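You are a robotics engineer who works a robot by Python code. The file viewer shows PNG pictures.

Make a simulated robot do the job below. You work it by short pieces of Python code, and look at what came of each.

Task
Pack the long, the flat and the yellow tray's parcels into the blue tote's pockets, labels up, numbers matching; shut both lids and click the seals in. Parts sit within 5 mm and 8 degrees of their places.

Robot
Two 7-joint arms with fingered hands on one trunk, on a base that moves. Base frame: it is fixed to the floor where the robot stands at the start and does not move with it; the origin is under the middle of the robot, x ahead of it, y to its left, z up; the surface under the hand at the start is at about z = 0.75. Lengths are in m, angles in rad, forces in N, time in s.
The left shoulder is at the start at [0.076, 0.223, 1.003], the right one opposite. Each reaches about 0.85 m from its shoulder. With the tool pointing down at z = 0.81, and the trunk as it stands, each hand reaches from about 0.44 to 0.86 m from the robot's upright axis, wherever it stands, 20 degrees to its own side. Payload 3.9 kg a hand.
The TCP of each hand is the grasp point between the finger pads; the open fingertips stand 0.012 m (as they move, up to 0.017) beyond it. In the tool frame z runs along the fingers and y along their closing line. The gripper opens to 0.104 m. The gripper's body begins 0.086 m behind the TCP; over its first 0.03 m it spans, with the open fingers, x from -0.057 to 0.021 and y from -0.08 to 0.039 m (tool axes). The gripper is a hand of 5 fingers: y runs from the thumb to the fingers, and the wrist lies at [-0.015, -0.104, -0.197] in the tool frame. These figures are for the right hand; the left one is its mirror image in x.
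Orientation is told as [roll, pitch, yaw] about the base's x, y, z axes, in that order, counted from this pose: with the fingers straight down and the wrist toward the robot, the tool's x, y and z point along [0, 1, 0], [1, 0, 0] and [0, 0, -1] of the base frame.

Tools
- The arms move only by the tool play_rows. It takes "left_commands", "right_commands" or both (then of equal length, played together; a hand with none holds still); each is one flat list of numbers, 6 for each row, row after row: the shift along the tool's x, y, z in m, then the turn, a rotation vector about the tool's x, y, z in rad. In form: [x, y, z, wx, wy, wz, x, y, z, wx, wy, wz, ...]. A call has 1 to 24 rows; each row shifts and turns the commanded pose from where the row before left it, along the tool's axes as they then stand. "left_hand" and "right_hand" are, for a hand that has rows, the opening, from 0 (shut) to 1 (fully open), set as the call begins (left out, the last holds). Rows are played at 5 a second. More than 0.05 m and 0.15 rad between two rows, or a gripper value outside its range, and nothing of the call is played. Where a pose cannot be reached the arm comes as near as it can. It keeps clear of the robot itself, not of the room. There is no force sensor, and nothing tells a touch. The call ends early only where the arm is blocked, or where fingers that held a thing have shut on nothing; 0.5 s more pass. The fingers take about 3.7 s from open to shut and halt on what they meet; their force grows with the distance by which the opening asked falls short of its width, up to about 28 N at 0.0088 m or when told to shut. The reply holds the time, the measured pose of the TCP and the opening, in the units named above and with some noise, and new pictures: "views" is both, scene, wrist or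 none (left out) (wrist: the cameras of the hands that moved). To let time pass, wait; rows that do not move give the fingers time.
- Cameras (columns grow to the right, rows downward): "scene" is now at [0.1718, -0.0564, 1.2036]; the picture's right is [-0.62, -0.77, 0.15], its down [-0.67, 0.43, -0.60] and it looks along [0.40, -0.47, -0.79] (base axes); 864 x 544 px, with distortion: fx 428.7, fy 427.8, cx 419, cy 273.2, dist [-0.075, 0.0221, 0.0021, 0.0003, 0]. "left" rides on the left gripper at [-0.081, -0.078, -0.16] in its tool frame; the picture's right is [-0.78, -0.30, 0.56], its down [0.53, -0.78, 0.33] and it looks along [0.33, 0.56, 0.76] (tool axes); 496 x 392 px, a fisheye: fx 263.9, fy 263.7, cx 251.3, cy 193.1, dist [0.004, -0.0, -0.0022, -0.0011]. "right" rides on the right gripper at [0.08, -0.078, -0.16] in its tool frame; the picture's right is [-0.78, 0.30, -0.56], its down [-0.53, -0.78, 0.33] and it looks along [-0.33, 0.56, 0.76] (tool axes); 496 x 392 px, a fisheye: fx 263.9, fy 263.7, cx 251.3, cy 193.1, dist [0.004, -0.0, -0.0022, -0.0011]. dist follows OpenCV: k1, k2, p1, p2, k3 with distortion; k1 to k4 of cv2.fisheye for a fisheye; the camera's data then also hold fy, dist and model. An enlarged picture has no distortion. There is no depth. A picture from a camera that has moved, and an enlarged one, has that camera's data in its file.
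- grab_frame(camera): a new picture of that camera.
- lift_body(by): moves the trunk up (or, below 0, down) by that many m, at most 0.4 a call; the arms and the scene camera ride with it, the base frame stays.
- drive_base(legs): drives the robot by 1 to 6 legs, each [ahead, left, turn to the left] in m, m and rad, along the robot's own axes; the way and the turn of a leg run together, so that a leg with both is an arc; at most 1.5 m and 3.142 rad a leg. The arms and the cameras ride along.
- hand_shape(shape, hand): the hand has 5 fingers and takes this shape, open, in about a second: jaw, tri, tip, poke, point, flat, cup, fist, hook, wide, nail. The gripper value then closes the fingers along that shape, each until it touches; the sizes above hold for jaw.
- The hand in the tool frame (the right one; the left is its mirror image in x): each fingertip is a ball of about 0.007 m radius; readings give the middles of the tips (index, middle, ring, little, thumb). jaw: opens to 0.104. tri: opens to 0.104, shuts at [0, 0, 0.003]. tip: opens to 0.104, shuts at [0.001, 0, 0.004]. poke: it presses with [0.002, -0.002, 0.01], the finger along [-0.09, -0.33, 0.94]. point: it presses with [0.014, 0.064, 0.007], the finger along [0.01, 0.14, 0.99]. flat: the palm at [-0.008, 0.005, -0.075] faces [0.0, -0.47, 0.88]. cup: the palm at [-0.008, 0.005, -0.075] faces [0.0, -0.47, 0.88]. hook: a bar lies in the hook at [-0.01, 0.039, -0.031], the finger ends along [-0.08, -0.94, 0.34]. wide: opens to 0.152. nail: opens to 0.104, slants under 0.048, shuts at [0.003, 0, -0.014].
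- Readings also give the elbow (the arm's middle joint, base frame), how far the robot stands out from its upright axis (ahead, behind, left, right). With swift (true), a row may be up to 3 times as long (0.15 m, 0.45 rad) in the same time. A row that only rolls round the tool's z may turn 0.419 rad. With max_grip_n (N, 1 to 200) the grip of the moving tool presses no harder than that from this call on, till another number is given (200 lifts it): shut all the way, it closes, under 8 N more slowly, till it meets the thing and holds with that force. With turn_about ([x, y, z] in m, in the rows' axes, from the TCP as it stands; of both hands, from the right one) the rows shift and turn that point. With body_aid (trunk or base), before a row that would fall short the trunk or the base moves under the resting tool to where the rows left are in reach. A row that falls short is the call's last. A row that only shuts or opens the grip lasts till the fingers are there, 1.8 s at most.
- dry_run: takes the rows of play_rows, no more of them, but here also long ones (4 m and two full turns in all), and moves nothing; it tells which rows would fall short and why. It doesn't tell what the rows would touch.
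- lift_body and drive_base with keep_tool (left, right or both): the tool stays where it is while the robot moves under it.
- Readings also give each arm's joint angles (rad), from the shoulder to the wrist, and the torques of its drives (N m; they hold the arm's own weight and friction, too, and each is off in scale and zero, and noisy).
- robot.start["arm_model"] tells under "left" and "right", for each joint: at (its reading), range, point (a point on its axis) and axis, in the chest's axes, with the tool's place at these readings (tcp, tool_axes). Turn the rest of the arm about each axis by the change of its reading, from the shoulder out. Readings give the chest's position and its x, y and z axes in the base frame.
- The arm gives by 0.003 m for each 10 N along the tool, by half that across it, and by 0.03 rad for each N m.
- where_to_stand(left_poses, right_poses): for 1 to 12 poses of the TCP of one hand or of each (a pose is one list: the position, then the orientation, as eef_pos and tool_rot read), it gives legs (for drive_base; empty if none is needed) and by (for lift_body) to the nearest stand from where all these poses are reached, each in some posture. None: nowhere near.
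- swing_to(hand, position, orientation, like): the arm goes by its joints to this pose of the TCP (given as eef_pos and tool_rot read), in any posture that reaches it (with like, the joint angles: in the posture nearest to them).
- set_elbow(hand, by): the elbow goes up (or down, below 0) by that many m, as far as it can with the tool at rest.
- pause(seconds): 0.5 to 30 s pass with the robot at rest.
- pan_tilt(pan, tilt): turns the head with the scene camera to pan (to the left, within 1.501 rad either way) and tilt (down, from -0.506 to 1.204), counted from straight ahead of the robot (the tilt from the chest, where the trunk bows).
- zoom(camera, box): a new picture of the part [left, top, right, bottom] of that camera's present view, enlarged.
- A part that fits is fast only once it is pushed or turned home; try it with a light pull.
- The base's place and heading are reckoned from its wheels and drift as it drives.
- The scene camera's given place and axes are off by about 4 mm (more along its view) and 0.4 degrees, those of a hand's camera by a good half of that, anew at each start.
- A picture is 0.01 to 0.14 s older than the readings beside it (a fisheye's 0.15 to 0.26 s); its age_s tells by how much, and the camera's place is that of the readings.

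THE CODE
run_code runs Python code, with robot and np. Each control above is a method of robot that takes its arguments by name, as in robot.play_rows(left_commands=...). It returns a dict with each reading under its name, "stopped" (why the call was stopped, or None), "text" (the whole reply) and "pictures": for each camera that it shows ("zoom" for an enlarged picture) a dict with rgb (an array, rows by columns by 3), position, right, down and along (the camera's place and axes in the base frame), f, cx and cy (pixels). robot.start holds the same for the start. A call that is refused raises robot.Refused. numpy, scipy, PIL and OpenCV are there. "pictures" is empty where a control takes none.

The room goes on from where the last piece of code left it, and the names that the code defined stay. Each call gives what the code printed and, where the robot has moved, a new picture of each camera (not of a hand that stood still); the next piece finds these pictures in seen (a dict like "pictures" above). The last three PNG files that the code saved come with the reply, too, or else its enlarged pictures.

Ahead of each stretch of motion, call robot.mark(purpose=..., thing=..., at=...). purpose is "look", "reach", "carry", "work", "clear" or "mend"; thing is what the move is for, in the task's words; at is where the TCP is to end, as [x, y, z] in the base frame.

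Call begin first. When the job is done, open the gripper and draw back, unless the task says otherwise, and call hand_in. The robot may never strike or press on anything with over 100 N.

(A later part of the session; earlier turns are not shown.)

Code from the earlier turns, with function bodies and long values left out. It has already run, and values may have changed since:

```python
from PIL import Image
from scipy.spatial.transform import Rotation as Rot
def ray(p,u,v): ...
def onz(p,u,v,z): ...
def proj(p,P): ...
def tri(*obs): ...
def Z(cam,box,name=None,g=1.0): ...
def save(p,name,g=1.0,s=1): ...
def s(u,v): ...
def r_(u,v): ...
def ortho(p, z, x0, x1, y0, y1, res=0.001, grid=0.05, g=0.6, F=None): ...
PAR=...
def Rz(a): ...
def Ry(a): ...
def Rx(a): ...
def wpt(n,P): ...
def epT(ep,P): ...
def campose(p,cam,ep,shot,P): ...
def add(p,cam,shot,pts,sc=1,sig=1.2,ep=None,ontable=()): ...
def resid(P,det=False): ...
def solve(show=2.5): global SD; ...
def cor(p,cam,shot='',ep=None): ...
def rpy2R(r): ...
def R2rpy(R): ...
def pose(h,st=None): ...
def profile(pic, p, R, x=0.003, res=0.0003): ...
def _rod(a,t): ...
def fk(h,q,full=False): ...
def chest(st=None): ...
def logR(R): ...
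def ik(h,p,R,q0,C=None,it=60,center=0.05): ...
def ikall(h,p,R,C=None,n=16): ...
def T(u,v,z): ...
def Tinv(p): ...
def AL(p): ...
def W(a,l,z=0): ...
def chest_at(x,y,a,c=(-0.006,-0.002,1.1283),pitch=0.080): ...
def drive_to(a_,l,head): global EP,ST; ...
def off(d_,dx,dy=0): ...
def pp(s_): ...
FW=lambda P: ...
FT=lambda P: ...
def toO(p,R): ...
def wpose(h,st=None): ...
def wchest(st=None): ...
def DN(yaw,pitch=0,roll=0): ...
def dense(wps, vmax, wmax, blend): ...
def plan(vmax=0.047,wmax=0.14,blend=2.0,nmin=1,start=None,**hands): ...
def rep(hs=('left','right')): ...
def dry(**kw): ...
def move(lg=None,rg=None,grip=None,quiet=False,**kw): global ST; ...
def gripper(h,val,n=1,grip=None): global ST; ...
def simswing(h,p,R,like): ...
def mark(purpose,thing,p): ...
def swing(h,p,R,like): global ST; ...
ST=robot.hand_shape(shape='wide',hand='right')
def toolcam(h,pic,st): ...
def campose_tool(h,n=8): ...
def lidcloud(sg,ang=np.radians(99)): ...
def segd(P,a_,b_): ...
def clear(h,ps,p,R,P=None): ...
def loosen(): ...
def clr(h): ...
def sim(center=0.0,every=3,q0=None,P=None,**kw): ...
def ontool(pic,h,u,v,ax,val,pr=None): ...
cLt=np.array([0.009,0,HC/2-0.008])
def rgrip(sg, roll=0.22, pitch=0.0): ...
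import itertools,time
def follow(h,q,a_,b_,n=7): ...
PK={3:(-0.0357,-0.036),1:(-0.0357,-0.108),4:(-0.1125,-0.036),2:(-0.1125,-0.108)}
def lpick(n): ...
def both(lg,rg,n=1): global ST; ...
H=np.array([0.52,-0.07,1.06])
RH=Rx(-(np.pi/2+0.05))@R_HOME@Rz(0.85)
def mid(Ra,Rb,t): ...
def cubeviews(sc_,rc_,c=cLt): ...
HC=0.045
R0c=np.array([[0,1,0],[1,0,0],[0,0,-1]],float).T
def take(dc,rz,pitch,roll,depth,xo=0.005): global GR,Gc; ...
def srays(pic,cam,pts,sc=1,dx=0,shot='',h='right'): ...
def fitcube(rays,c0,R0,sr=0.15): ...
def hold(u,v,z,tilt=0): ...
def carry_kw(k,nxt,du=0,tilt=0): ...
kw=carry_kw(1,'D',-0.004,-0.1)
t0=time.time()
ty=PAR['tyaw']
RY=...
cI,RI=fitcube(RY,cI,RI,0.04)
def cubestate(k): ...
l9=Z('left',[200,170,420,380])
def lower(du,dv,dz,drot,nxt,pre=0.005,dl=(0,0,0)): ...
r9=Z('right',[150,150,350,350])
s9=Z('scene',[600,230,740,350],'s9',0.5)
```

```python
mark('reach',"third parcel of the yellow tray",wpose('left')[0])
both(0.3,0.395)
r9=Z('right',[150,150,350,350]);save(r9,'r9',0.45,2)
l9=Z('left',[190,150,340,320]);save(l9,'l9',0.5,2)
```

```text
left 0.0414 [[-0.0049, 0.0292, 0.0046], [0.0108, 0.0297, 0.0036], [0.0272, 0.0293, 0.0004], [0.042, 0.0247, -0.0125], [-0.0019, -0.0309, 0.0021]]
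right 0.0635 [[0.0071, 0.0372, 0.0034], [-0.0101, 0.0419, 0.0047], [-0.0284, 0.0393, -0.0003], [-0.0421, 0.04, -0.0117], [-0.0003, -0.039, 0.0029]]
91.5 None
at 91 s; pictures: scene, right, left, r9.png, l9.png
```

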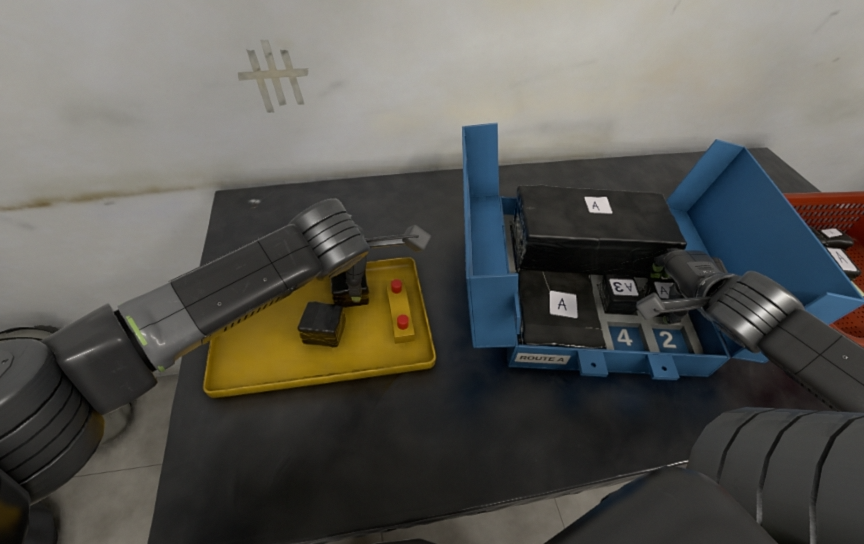

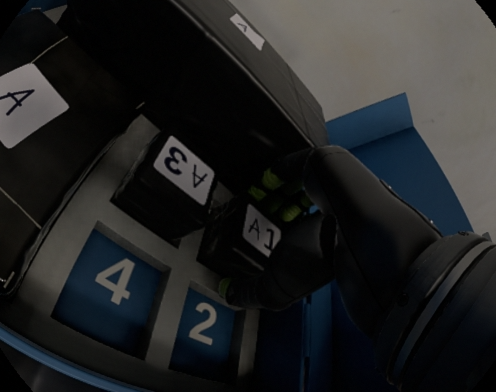

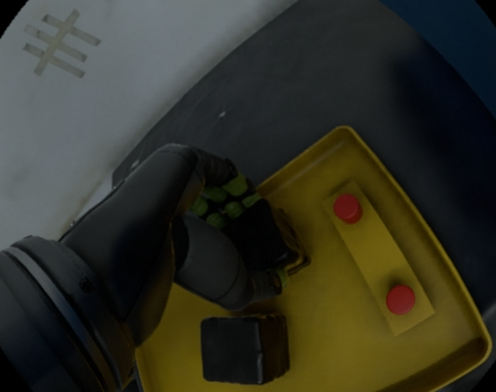

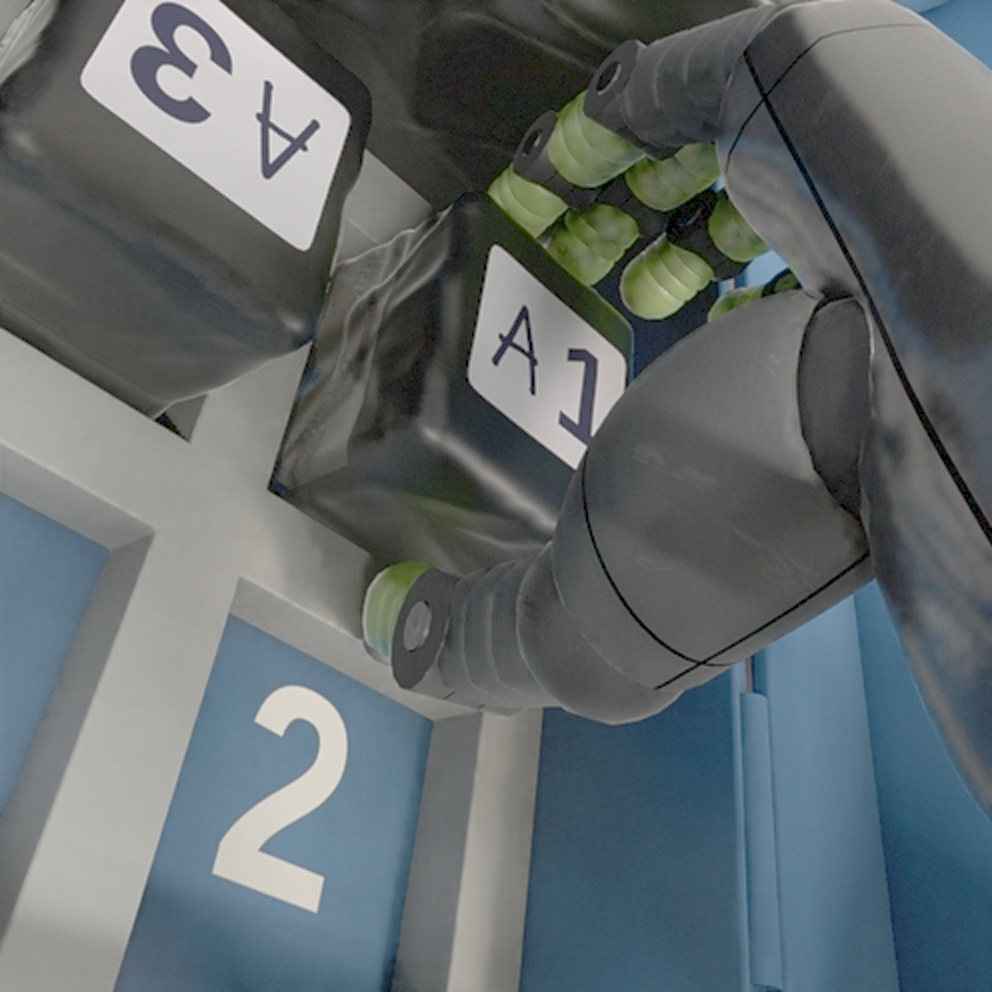

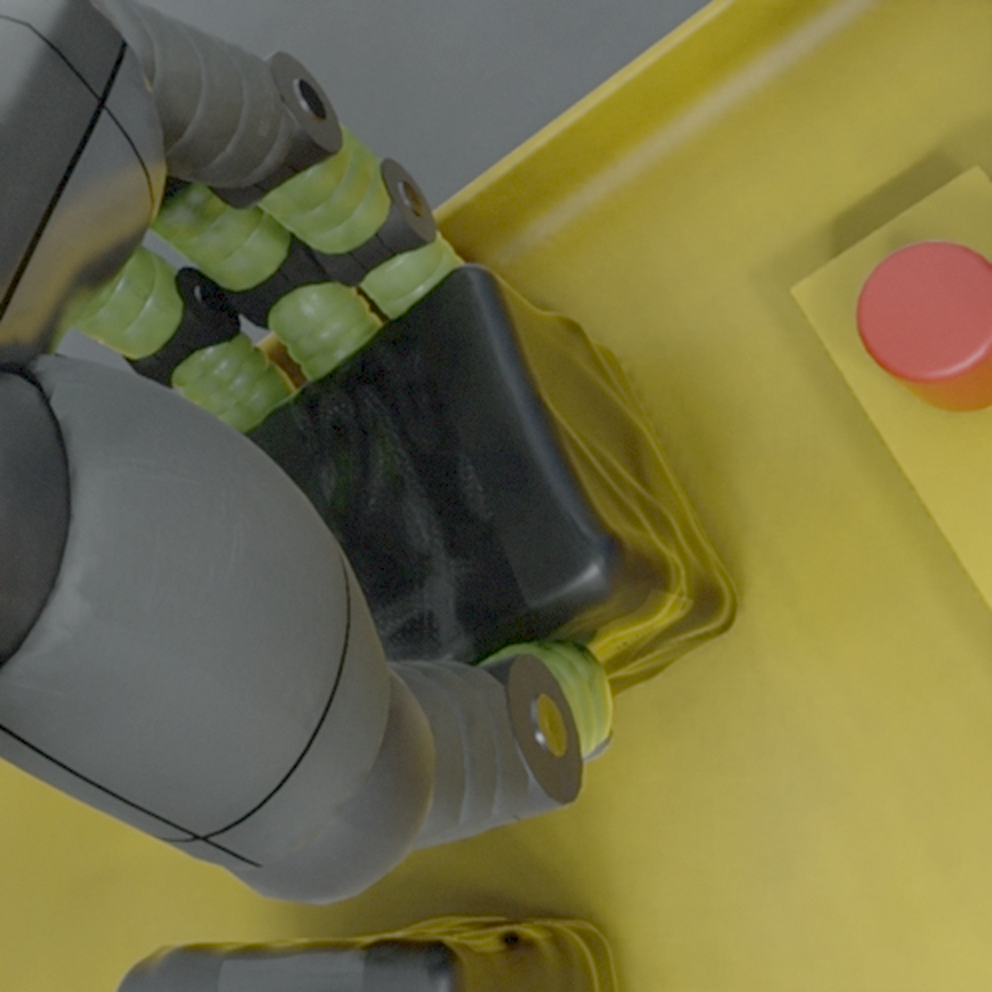

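```python
def to_handover(name,rg=None,back=-0.004):
    pl_,Rl_=wpose('left');p,R=wpose('right');pr,Rr=rgrip(1,0.12)
    kw=dict(left=[(pl_+[0,0,0.07],Rl_,0.7),(H-RH@cLt,RH)],right=[(p+Rz(ty)@[back,0,0.04],R,0.45),(p+Rz(ty)@[2*back,0.04,0.17],mid(R,RH@Rr,0.08)),(T(-0.05,0.12,1.05),mid(R,RH@Rr,0.45)),(H+RH@(pr+[0,0,0.055]),RH@Rr)])
    w_=sim(every=0,**kw);print('clr',w_);assert w_>0.0;dry(**kw)
    mark('carry',name,H-RH@cLt);move(rg=rg,**kw)
to_handover("third parcel of the yellow tray")
r9=Z('right',[150,150,320,320]);s9=Z('scene',[170,80,380,240])
cubeviews(cor(s9,'scene'),cor(r9,'right'))
g9=Z('scene',[490,170,740,385],'g9',0.5)
```

```text
clr 0.032105973265233394
rows 19 every row is in reach
left fingertips at the last pose, as now bent (base frame): [[0.528, -0.051, 1.091], [0.54, -0.051, 1.08], [0.552, -0.048, 1.069], [0.559, -0.036, 1.055], [0.49, -0.053, 1.043]]
right fingertips at the last pose, as now bent (base frame): [[0.559, -0.13, 1.048], [0.551, -0.133, 1.032], [0.538, -0.139, 1.022], [0.53, -0.153, 1.013], [0.497, -0.13, 1.094]]
left AL [0.5   0.12  1.064] tote [-0.1375  0.4824  1.064 ] rpy [-1.651 -0.854  0.066] w 0.0403 q [ 0.82  0.5  -0.96  1.75  0.52  0.33  1.26] elb [0.12 0.45 0.92]
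right AL [0.5415 0.0444 1.069 ] tote [-0.0797  0.4184  1.069 ] rpy [ 1.392  0.72  -0.04 ] w 0.0607 q [ 1.75  1.14 -1.61  1.82  2.23 -0.7   1.4 ] elb [ 0.36 -0.4   1.14]
clock 96.5 stopped None
at 97 s; pictures: scene, right, left, o.png, g9.png
```

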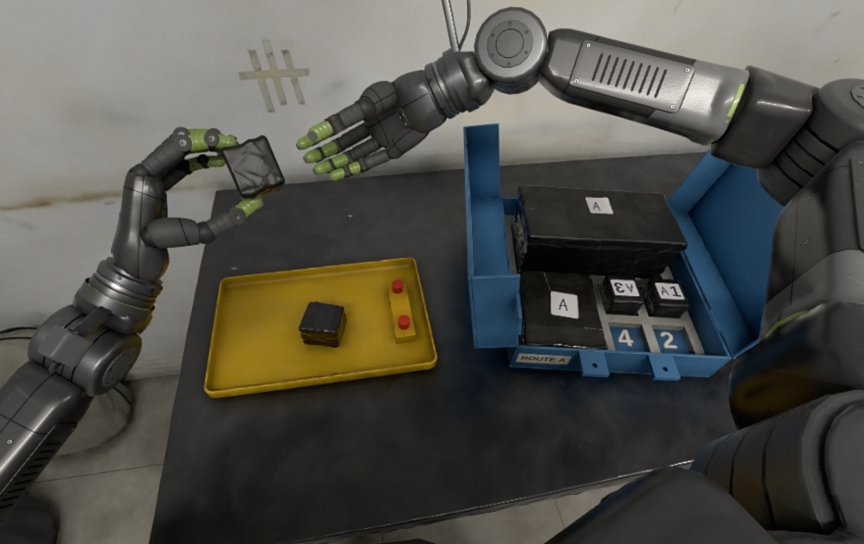

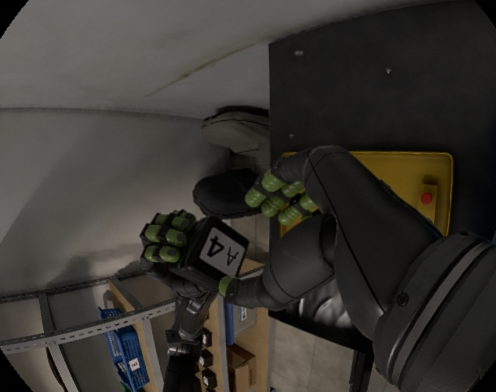

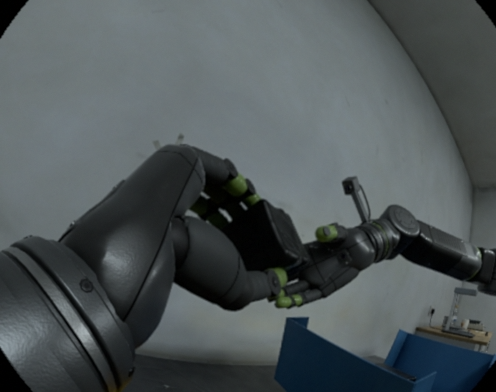

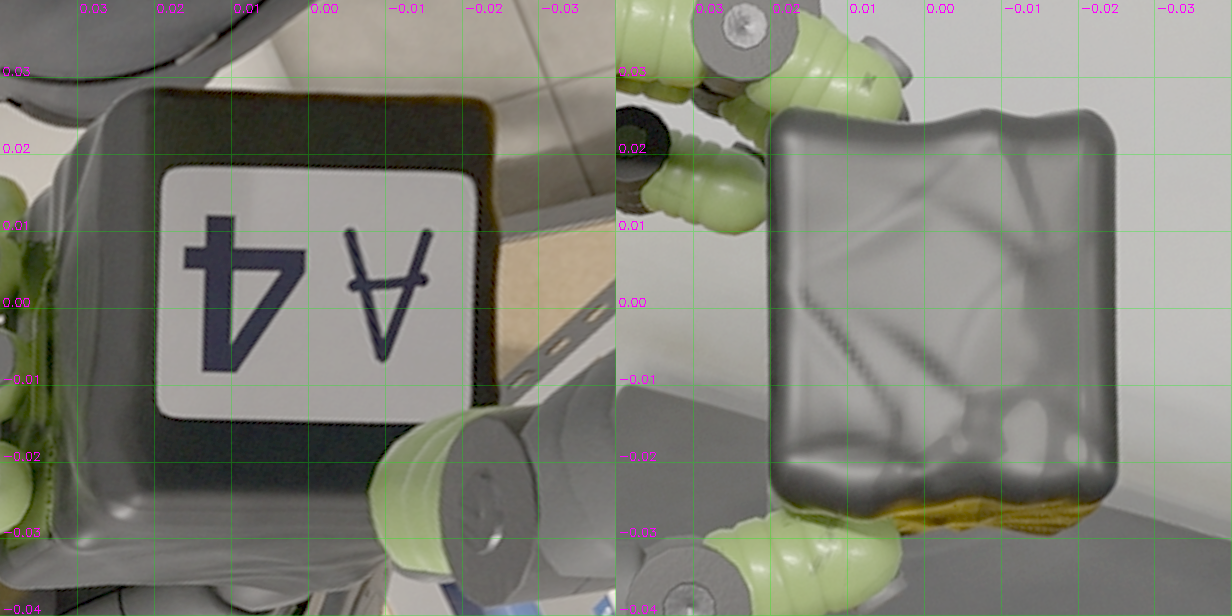

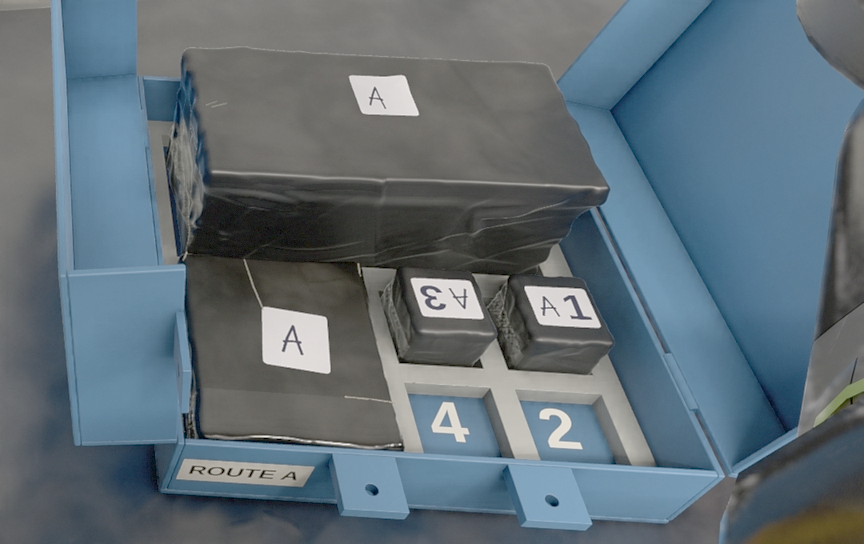

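```python
def take(dc,rz,pitch,roll,depth,xo=0.007,name='parcel'):
    global Gc,GR
    p,R=wpose('left');c=p+R@(cLt+dc);Rc=R@Rz(rz)@R0c
    GR=DN(0).T@DN(0,pitch,-roll);Gc=np.array([xo,0,-(HC/2-depth)])
    mark('reach',name,c+Rc@Gc)
    move(right=[(c+Rc@(Gc+[0,0,-0.026]),Rc@GR,0.35),(c+Rc@Gc,Rc@GR,0.3)],blend=1.2,rg=0.46)
    p,R=wpose('left');c=p+R@(cLt+dc);p2,R2=wpose('right');o=Rc.T@(p2-c)-Gc;print('off',o,logR((Rc@GR).T@R2));Gc=Gc+o
    return o
o=take(np.array([0.0005,-0.0003,0.0022]),-0.02,0.05,0.04,0.0075,0.008,'parcel A4')
assert abs(o[1])<0.003 and abs(o[2])<0.003
gripper('right',0.26,1)
assert 0.043<ST['right_gripper_width']<0.055
gripper('left',0.62,1)
r9=Z('right',[170,150,340,320]);save(r9,'r9',0.5,2)
s9=Z('scene',[170,80,380,240],'s9',0.5)
```

```text
right AL [0.5223 0.0943 1.065 ] tote [-0.1099  0.4624  1.065 ] rpy [1.497 0.737 0.022] w 0.0684 q [ 1.76  1.05 -1.68  1.88  2.2  -0.53  1.51] elb [ 0.38 -0.38  1.14]
clock 97.9 stopped None
off [-0.0003 -0.0005  0.0006] [-0.0024 -0.0058  0.0008]
right w 0.0472 [[0.005, 0.0345, 0.0041], [-0.0109, 0.034, 0.0032], [-0.0281, 0.0345, 0.0005], [-0.043, 0.0299, -0.0121], [-0.0001, -0.0333, 0.0033]] clock 99.3 None
left w 0.0664 [[-0.0058, 0.0401, 0.0045], [0.011, 0.0392, 0.0044], [0.0281, 0.0399, 0.0], [0.0414, 0.0382, -0.0108], [0.0008, -0.041, 0.0025]] clock 100.8 None
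at 101 s; pictures: scene, right, left, r9.png, s9.png
```

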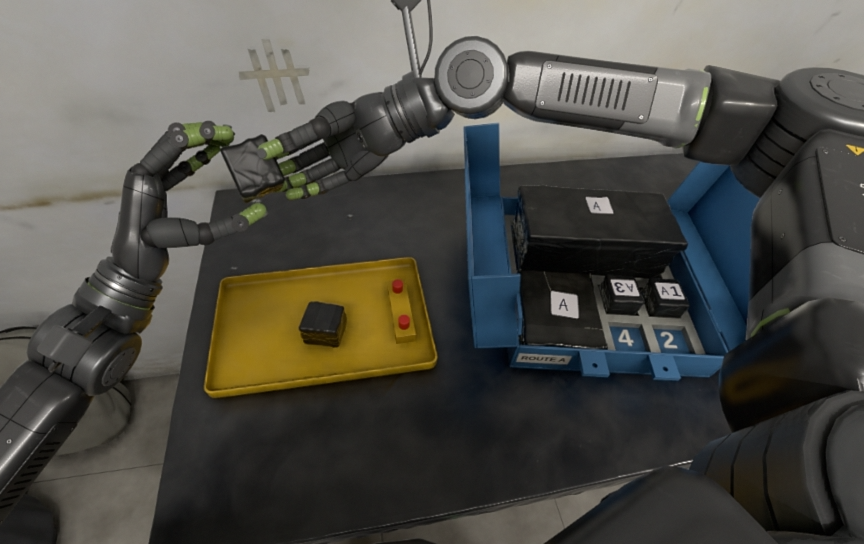

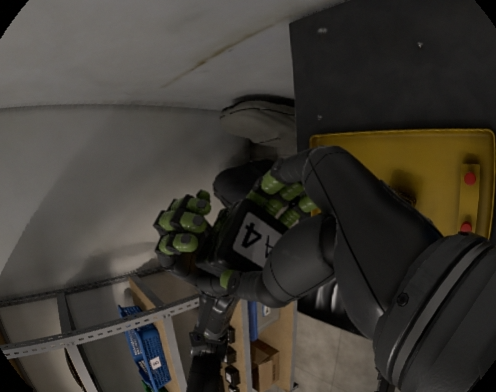

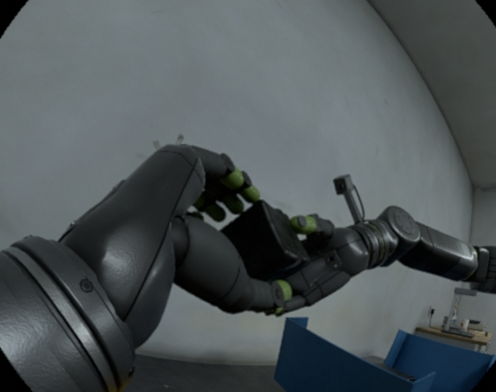

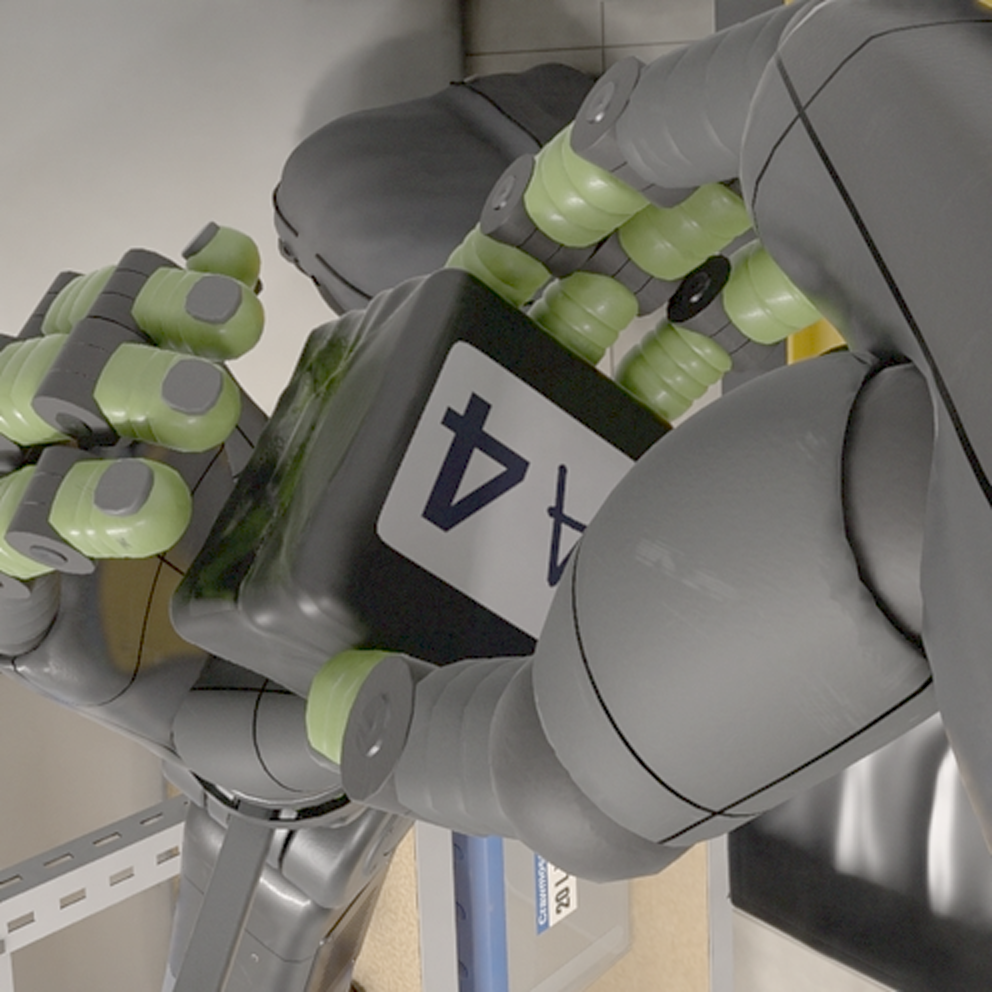

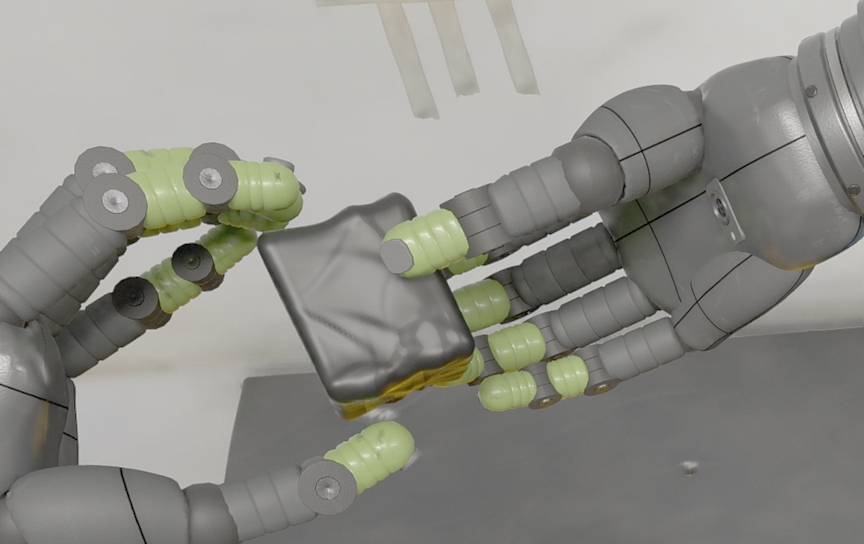

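```python
RY0=srays(s9,'scene',[(258,242),(278,290),(303,345),(330,398),(348,419),(390,403),(474,348),(455,298),(413,208),(398,193),(350,207),(300,228)])
RY0+=srays(r9,'right',[(452,268),(400,285),(355,310),(312,332),(270,420),(220,515),(171,612),(190,643),(250,672),(295,694),(530,320),(600,372),(660,418)],2)
cI,RI=fitcube(RY0,-GR.T@Gc,GR.T,0.04)
def carry_kw(k,nxt,du=0,tilt=0):
    p,R=wpose('right');pl_,Rl_=wpose('left');ph,Rh=hold(PK[k][0]+du,PK[k][1],0.806,tilt);n_=Rl_[:,2]
    kw=dict(right=[(p+n_*0.04,R,0.7),(T(-0.06,0.13,1.05),mid(R,Rh,0.6)),(ph+Rz(ty)@[0.02,0.01,0.14],mid(R,Rh,0.95)),(ph+[0,0,0.05],Rh),(ph,Rh,0.45)])
    if nxt:
        g_,Rg_=lpick(nxt);kw['left']=[(pl_-n_*0.025,Rl_,0.5),(g_+[0,0.01,0.89],Rg_),(g_+[0,0,0.83],Rg_,0.6)]
    return kw
kw=carry_kw(4,'C',0.001);w_=sim(every=4,**kw);dry(**kw)
```

```text
d [-0.     -0.0015  0.     -0.0092 -0.0171  0.0175] res mm [-0.1 -0.7 -0.3 -0.6  0.3  0.1 -0.3 -0.1 -0.2 -0.1  0.1 -1.   0.   0.6  0.1  0.1 -0.3  0.2  0.6  0.4 -0.1 -0.5 -0.1 -0.3 -0.7] sd [0.0004 0.0005 0.0007 0.0284 0.022  0.0167]
right 0 [-0.11   0.462  1.065] [ 1.75  1.06 -1.67  1.87  2.21 -0.54  1.49] 0.0 mg 0.64 [ 0.37 -0.38  1.14] clr 0.126
right 4 [-0.08   0.349  1.062] [ 1.85  1.3  -1.65  1.88  2.16 -0.89  1.36] 0.0 mg 0.63 [ 0.32 -0.44  1.15] clr 0.08
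right 8 [-0.064  0.166  1.052] [ 2.05  1.59 -1.58  1.93  1.84 -1.43  1.13] 0.0 mg 0.58 [ 0.23 -0.49  1.13] clr 0.128
right 12 [-0.086  0.005  0.973] [ 2.02  2.01 -1.6   2.22  1.36 -1.48  0.76] 0.0 mg 0.3 [ 0.11 -0.5   1.08] clr 0.151
right 16 [-0.111 -0.028  0.841] [ 1.94  2.22 -2.03  2.32  0.87 -1.09  0.78] 0.0 mg 0.2 [ 0.04 -0.49  1.06] clr 0.094
right 18 [-0.111 -0.028  0.82 ] [ 1.95  2.22 -2.11  2.3   0.8  -1.04  0.81] 0.0 mg 0.22 [ 0.04 -0.49  1.06] clr 0.09
left 0 [-0.138  0.483  1.065] [ 0.82  0.49 -0.96  1.75  0.52  0.32  1.26] 0.0 mg 0.77 [0.13 0.44 0.91] clr 0.302
left 4 [-0.149  0.494  1.039] [ 0.92  0.64 -1.06  1.84  0.5   0.17  1.32] 0.0 mg 0.67 [0.12 0.48 0.95] clr 0.312
left 8 [-0.143  0.472  0.983] [ 1.35  0.68 -1.46  1.94  0.56 -0.27  1.35] 0.0 mg 0.57 [0.16 0.51 1.05] clr 0.27
left 12 [-0.137  0.449  0.927] [ 1.71  0.43 -1.77  1.88  0.86 -0.68  1.24] 0.0 mg 0.63 [0.23 0.45 1.14] clr 0.213
left 16 [-0.13   0.43   0.854] [ 1.74  0.14 -1.9   1.68  1.   -0.89  1.17] 0.0 mg 0.54 [0.28 0.37 1.15] clr 0.125
left 18 [-0.128  0.426  0.83 ] [ 1.69  0.12 -1.93  1.65  0.95 -0.87  1.2 ] 0.0 mg 0.52 [0.28 0.37 1.13] clr 0.112
rows 18 every row is in reach
left fingertips at the last pose, as now bent (base frame): [[0.518, -0.131, 0.826], [0.528, -0.117, 0.826], [0.539, -0.104, 0.83], [0.546, -0.092, 0.841], [0.458, -0.076, 0.827]]
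right fingertips at the last pose, as now bent (base frame): [[0.291, -0.507, 0.813], [0.283, -0.52, 0.813], [0.274, -0.535, 0.818], [0.264, -0.546, 0.83], [0.232, -0.476, 0.818]]
at 101 s; pictures: scene
```

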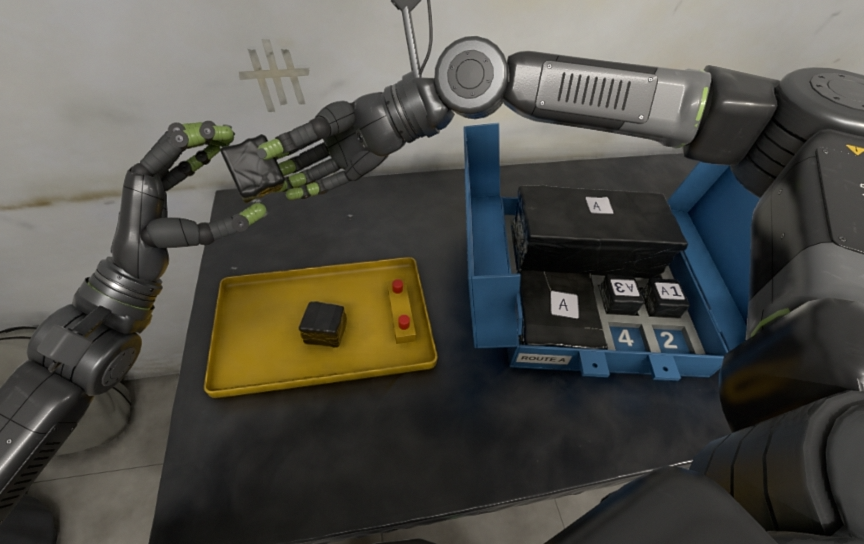

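```python
mark('carry','parcel A4',kw['right'][-1][0]-[0,0,0.02])
move(**kw)
r9=Z('right',[150,150,350,350]);save(r9,'r9',0.45,2)
s9=Z('scene',[570,270,710,390],'s9',0.5)
print(ST['right_fingertips'],clr('right'));cubestate(4)
l9=Z('left',[200,170,380,350])
Image.fromarray(ortho(cor(l9,'left'),PAR['A3a_z'],0.44,0.56,-0.16,-0.04,0.0003,0.01,0.5)).save('o.png');print(wpose('left')[0],lpick('C')[0])
```

```text
right AL [ 0.4077 -0.3822  0.8202] tote [-0.1113 -0.0276  0.8202] rpy [-0.016  0.063 -0.555] w 0.0467 q [ 1.94  2.22 -2.11  2.31  0.8  -1.04  0.83] elb [ 0.04 -0.49  1.06]
left AL [0.4967 0.0622 0.8309] tote [-0.1274  0.4253  0.8309] rpy [-0.002  0.004 -0.667] w 0.0664 q [ 1.7   0.13 -1.94  1.66  0.95 -0.86  1.21] elb [0.28 0.37 1.14]
clock 105.7 stopped None
[[0.0061, 0.0345, 0.0036], [-0.0109, 0.034, 0.0032], [-0.0281, 0.0345, 0.0005], [-0.043, 0.0299, -0.0121], [-0.0011, -0.0328, 0.0034]] 0.09047079315453878
bottom [-0.1124 -0.0349  0.7827] minus pocket [0.0001 0.0011] rpy [ 0.0067  0.0041 -0.0027]
PIP outer [-0.0463 -0.0371  0.8473] tips [array([-0.077, -0.021,  0.814]), array([-0.077, -0.038,  0.815]), array([-0.076, -0.055,  0.818]), array([-0.08 , -0.07 ,  0.831]), array([-0.144, -0.029,  0.819])]
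[ 0.4892 -0.1061  0.8309] [ 0.4896 -0.1051  0.    ]
at 106 s; pictures: scene, right, left, r9.png, s9.png, o.png
```

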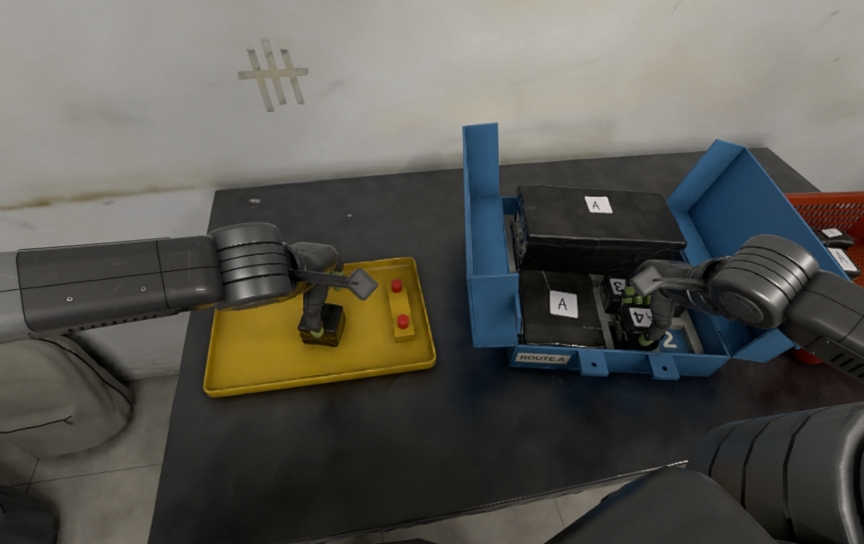

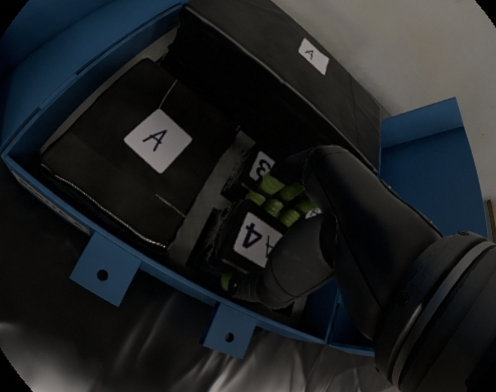

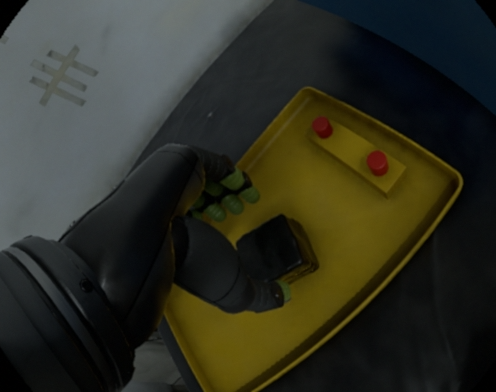

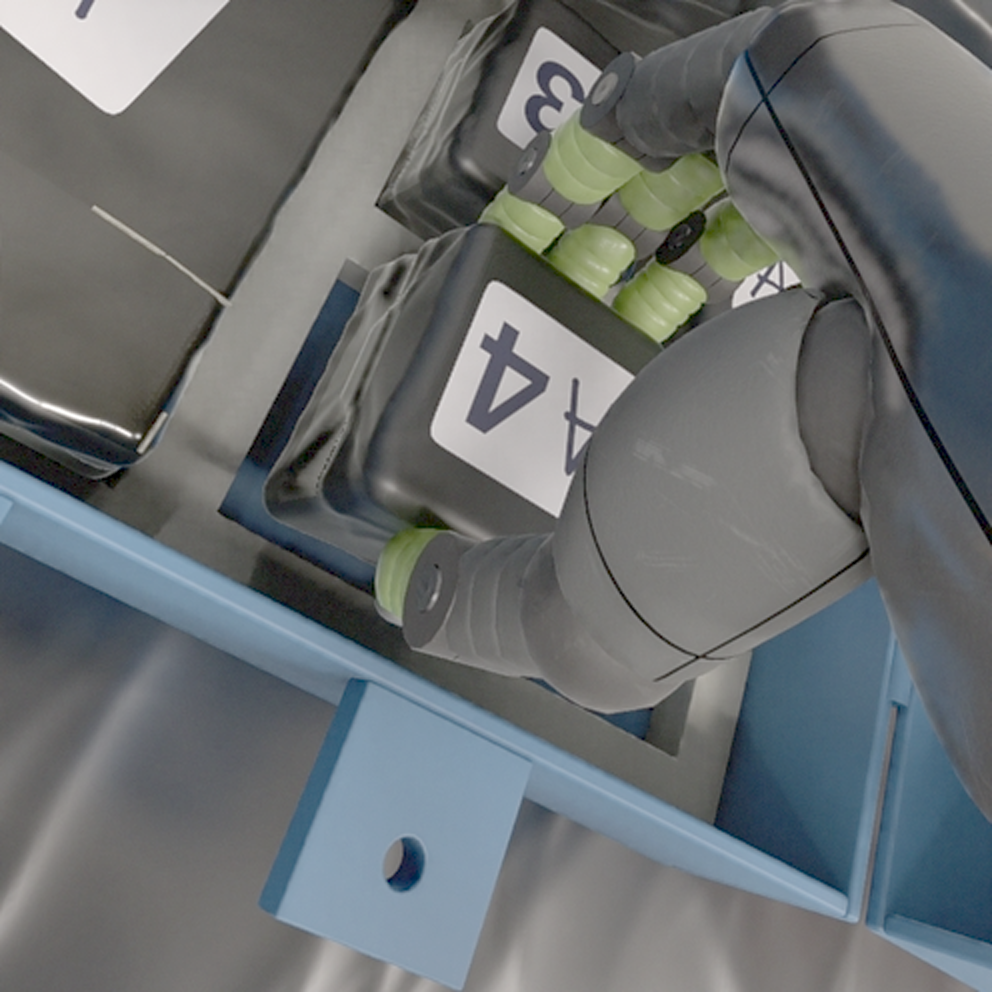

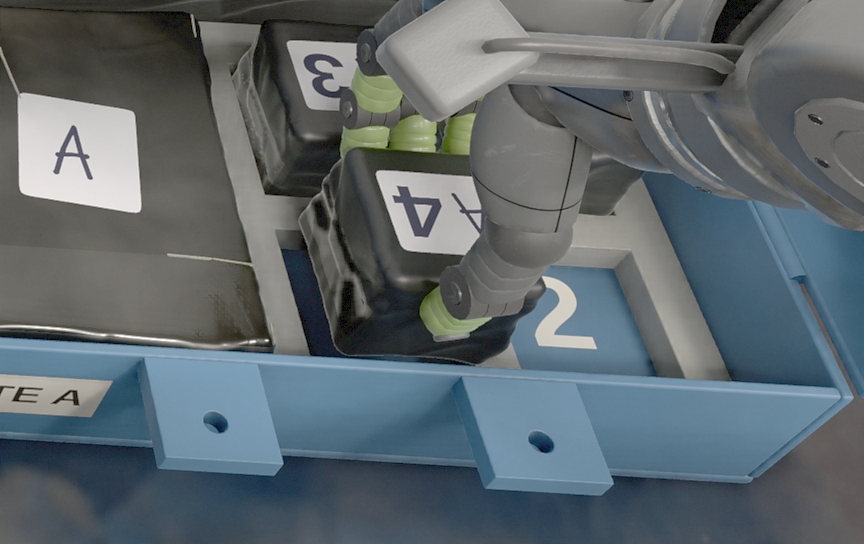

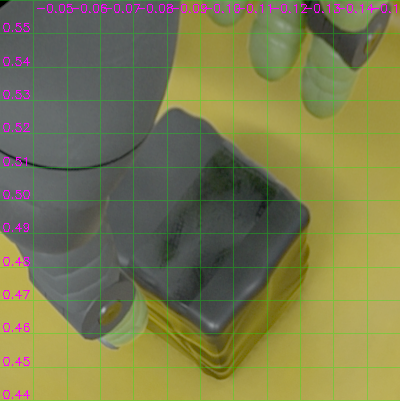

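```python
def toteoff(pic,cam,pts,sc):
    c_=cor(pic,cam);D=[]
    for n,(u,v) in pts.items():
        X=wpt(n,PAR);D.append((Tinv(onz(c_,(u+.5)/sc-.5,(v+.5)/sc-.5,X[2]))-Tinv(X))[:2])
    print('tote seen at offset (mm)',dict(zip(pts,(np.array(D)*1000).round(1).tolist())));return np.mean(D,0)
pts=dict(p4FL=(216,511),p4BL=(345,257),p3FL=(374,206),p2FR=(678,758),holeR=(404,864),tabRFL=(274,916),tabRFR=(461,990))
o1=toteoff(r9,'right',pts,2);add(r9,'right',13,pts,2,0.9)
pts=dict(p4BL=(274,229),p3FL=(265,194),p2BR=(632,249),holeL=(216,422),holeR=(541,442))
o2=toteoff(s9,'scene',pts,1);add(s9,'scene',13,pts)
RY=srays(r9,'right',[(485,222),(430,238),(395,258),(370,272),(335,345),(295,425),(264,495),(280,522),(330,547),(368,566),(560,272),(610,308),(655,342)],2)
cI,RI=fitcube(RY0+RY,cI,RI,0.04);b=cubestate(4);print(o1,o2)
```

```text
tote seen at offset (mm) {'p4FL': [1.2, -0.3], 'p4BL': [1.5, -0.1], 'p3FL': [1.5, -0.8], 'p2FR': [1.2, -2.6], 'holeR': [1.0, -1.2], 'tabRFL': [0.7, -0.9], 'tabRFR': [0.6, -1.0]}
tote seen at offset (mm) {'p4BL': [-0.3, -0.3], 'p3FL': [-0.0, -0.6], 'p2BR': [0.4, -1.2], 'holeL': [-0.2, -0.8], 'holeR': [-0.2, -0.8]}
d [-0.0001 -0.0002 -0.     -0.0017 -0.0092 -0.0012] res mm [-0.1 -0.9 -0.3 -0.4  0.2  0.1 -0.4 -0.2 -0.1 -0.2  0.1 -0.8  0.2  0.7  0.3  0.4 -0.1  0.4  0.8  0.2 -0.3 -0.6  0.1 -0.2 -0.7 -0.5  0.4 -0.1 -0.1
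 -0.4 -0.3 -0.7  0.4  0.  -0.2 -0.1 -0.2 -0.5] sd [0.0003 0.0005 0.0006 0.0248 0.0205 0.0138]
bottom [-0.1125 -0.0352  0.7827] minus pocket [-0.      0.0008] rpy [-0.0024  0.0024 -0.0015]
PIP outer [-0.0463 -0.0371  0.8473] tips [array([-0.077, -0.021,  0.814]), array([-0.077, -0.038,  0.815]), array([-0.076, -0.055,  0.818]), array([-0.08 , -0.07 ,  0.831]), array([-0.144, -0.029,  0.819])]
[ 0.0011 -0.001 ] [-0.0001 -0.0007]
at 106 s; pictures: none, as the robot has not moved
```

```python
lower(0.002,-0.001,-0.020,[0,0,0],'C',dl=(-0.001,0.0005,0))
cubestate(4);print(ST['right_fingertips'],wpose('left')[0])
r9=Z('right',[150,150,350,350]);save(r9,'r9',0.45,2)
```

```text
right AL [ 0.4087 -0.3843  0.8022] tote [-0.1098 -0.0294  0.8022] rpy [-0.016  0.05  -0.555] w 0.0468 q [ 1.94  2.21 -2.18  2.28  0.73 -0.99  0.86] elb [ 0.05 -0.49  1.06]
left AL [0.4942 0.065  0.7926] tote [-0.1305  0.4274  0.7926] rpy [-0.002  0.002 -0.667] w 0.0664 q [ 1.62  0.12 -1.96  1.62  0.85 -0.84  1.24] elb [0.28 0.37 1.11]
clock 107.1 stopped None
bottom [-0.1106 -0.037   0.7647] minus pocket [ 0.0019 -0.001 ] rpy [-0.0022 -0.0106 -0.0015]
PIP outer [-0.0451 -0.0389  0.8302] tips [array([-0.076, -0.023,  0.797]), array([-0.076, -0.041,  0.797]), array([-0.076, -0.057,  0.8  ]), array([-0.079, -0.072,  0.813]), array([-0.143, -0.03 ,  0.8  ])]
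[[0.0061, 0.0345, 0.0036], [-0.0124, 0.0336, 0.0038], [-0.0279, 0.0337, 0.0014], [-0.043, 0.0299, -0.0121], [0.0002, -0.0333, 0.0036]] [ 0.4877 -0.1027  0.7926]
at 107 s; pictures: scene, right, left, r9.png
```

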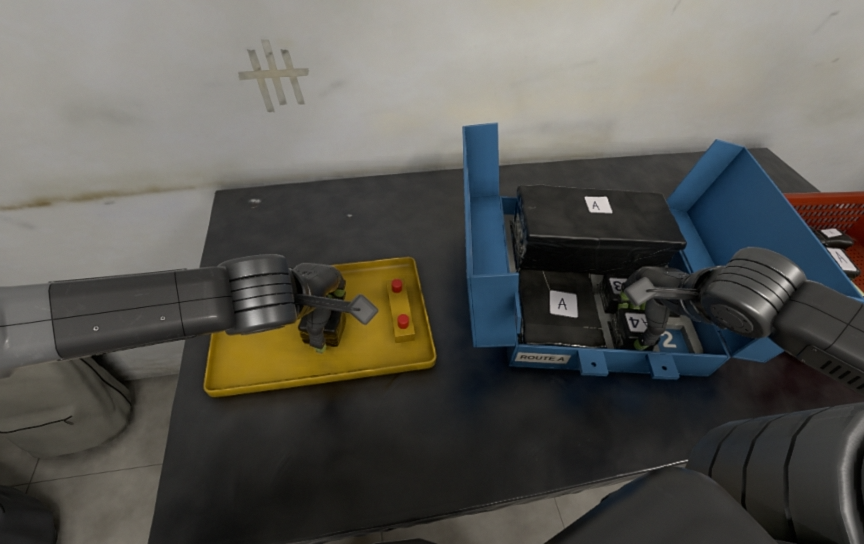

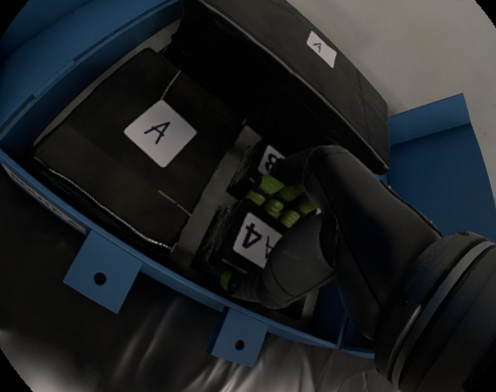

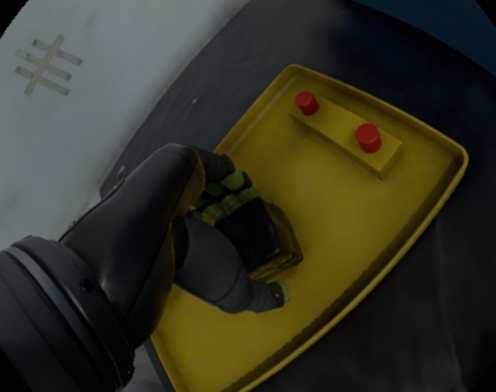

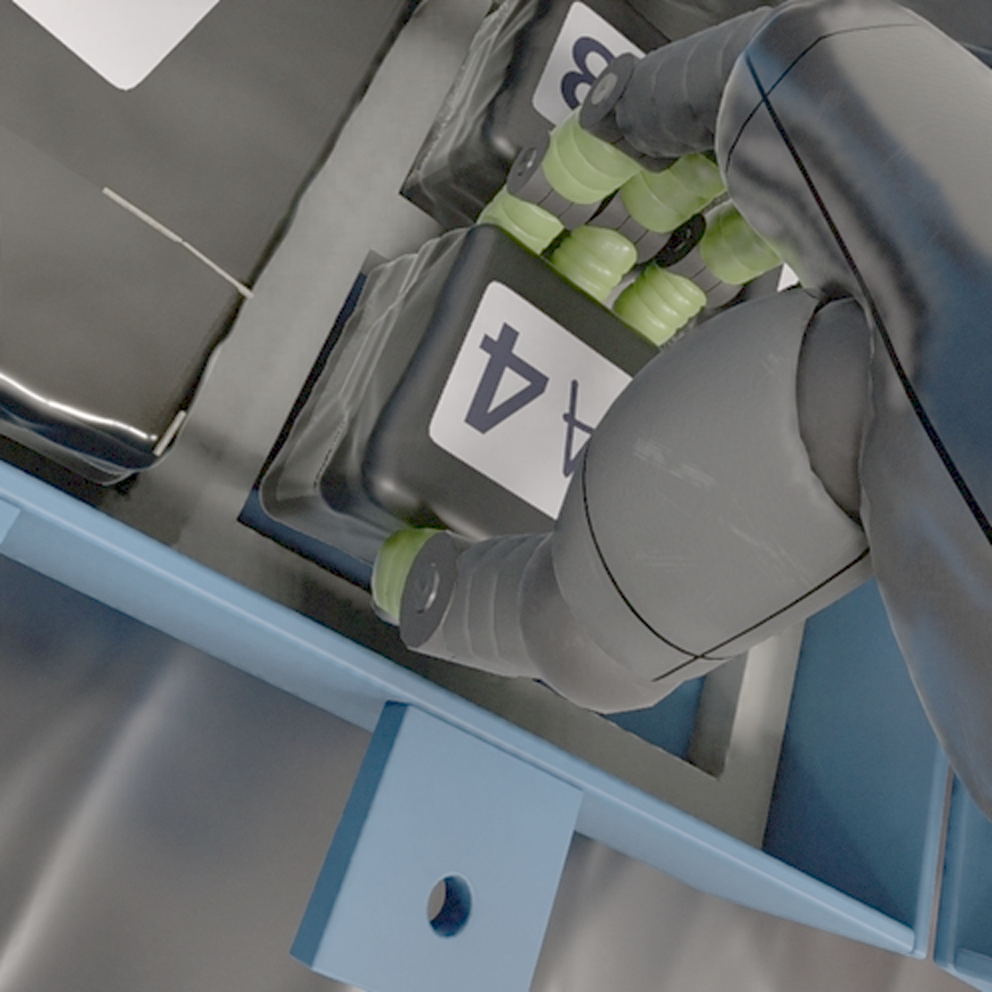

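```python
def setdown(dz,rg,lg=None,n=4):
    global ST
    p,R=wpose('right');args=dict(right_commands=list(map(float,R.T@[0,0,dz]))+[0.]*(3+6*n),right_hand=rg)
    if lg is not None: args.update(left_commands=[0.]*6*(n+1),left_hand=lg)
    ST=robot.play_rows(**args)
    for h in('left','right'): print(h,ST[h+'_gripper_width'],ST[h+'_fingertips'])
    rep(['right'])
setdown(-0.004,0.385,0.3)
r9=Z('right',[150,150,350,350]);save(r9,'r9',0.45,2)
l9=Z('left',[190,150,340,320]);save(l9,'l9',0.5,2)
```

```text
left 0.0397 [[-0.007, 0.03, 0.0045], [0.011, 0.0291, 0.0045], [0.0274, 0.0298, 0.0002], [0.0425, 0.0243, -0.0117], [-0.0014, -0.0311, 0.0039]]
right 0.0579 [[0.0057, 0.0373, 0.0042], [-0.0117, 0.0371, 0.0039], [-0.0279, 0.0374, 0.0018], [-0.0437, 0.0347, -0.0119], [-0.0005, -0.036, 0.0023]]
right AL [ 0.407  -0.3836  0.8004] tote [-0.1116 -0.0291  0.8004] rpy [-0.018  0.038 -0.558] w 0.0579 q [ 1.95  2.22 -2.2   2.29  0.71 -0.98  0.87] elb [ 0.04 -0.49  1.06]
clock 109.3 stopped None
at 109 s; pictures: scene, right, left, r9.png, l9.png
```

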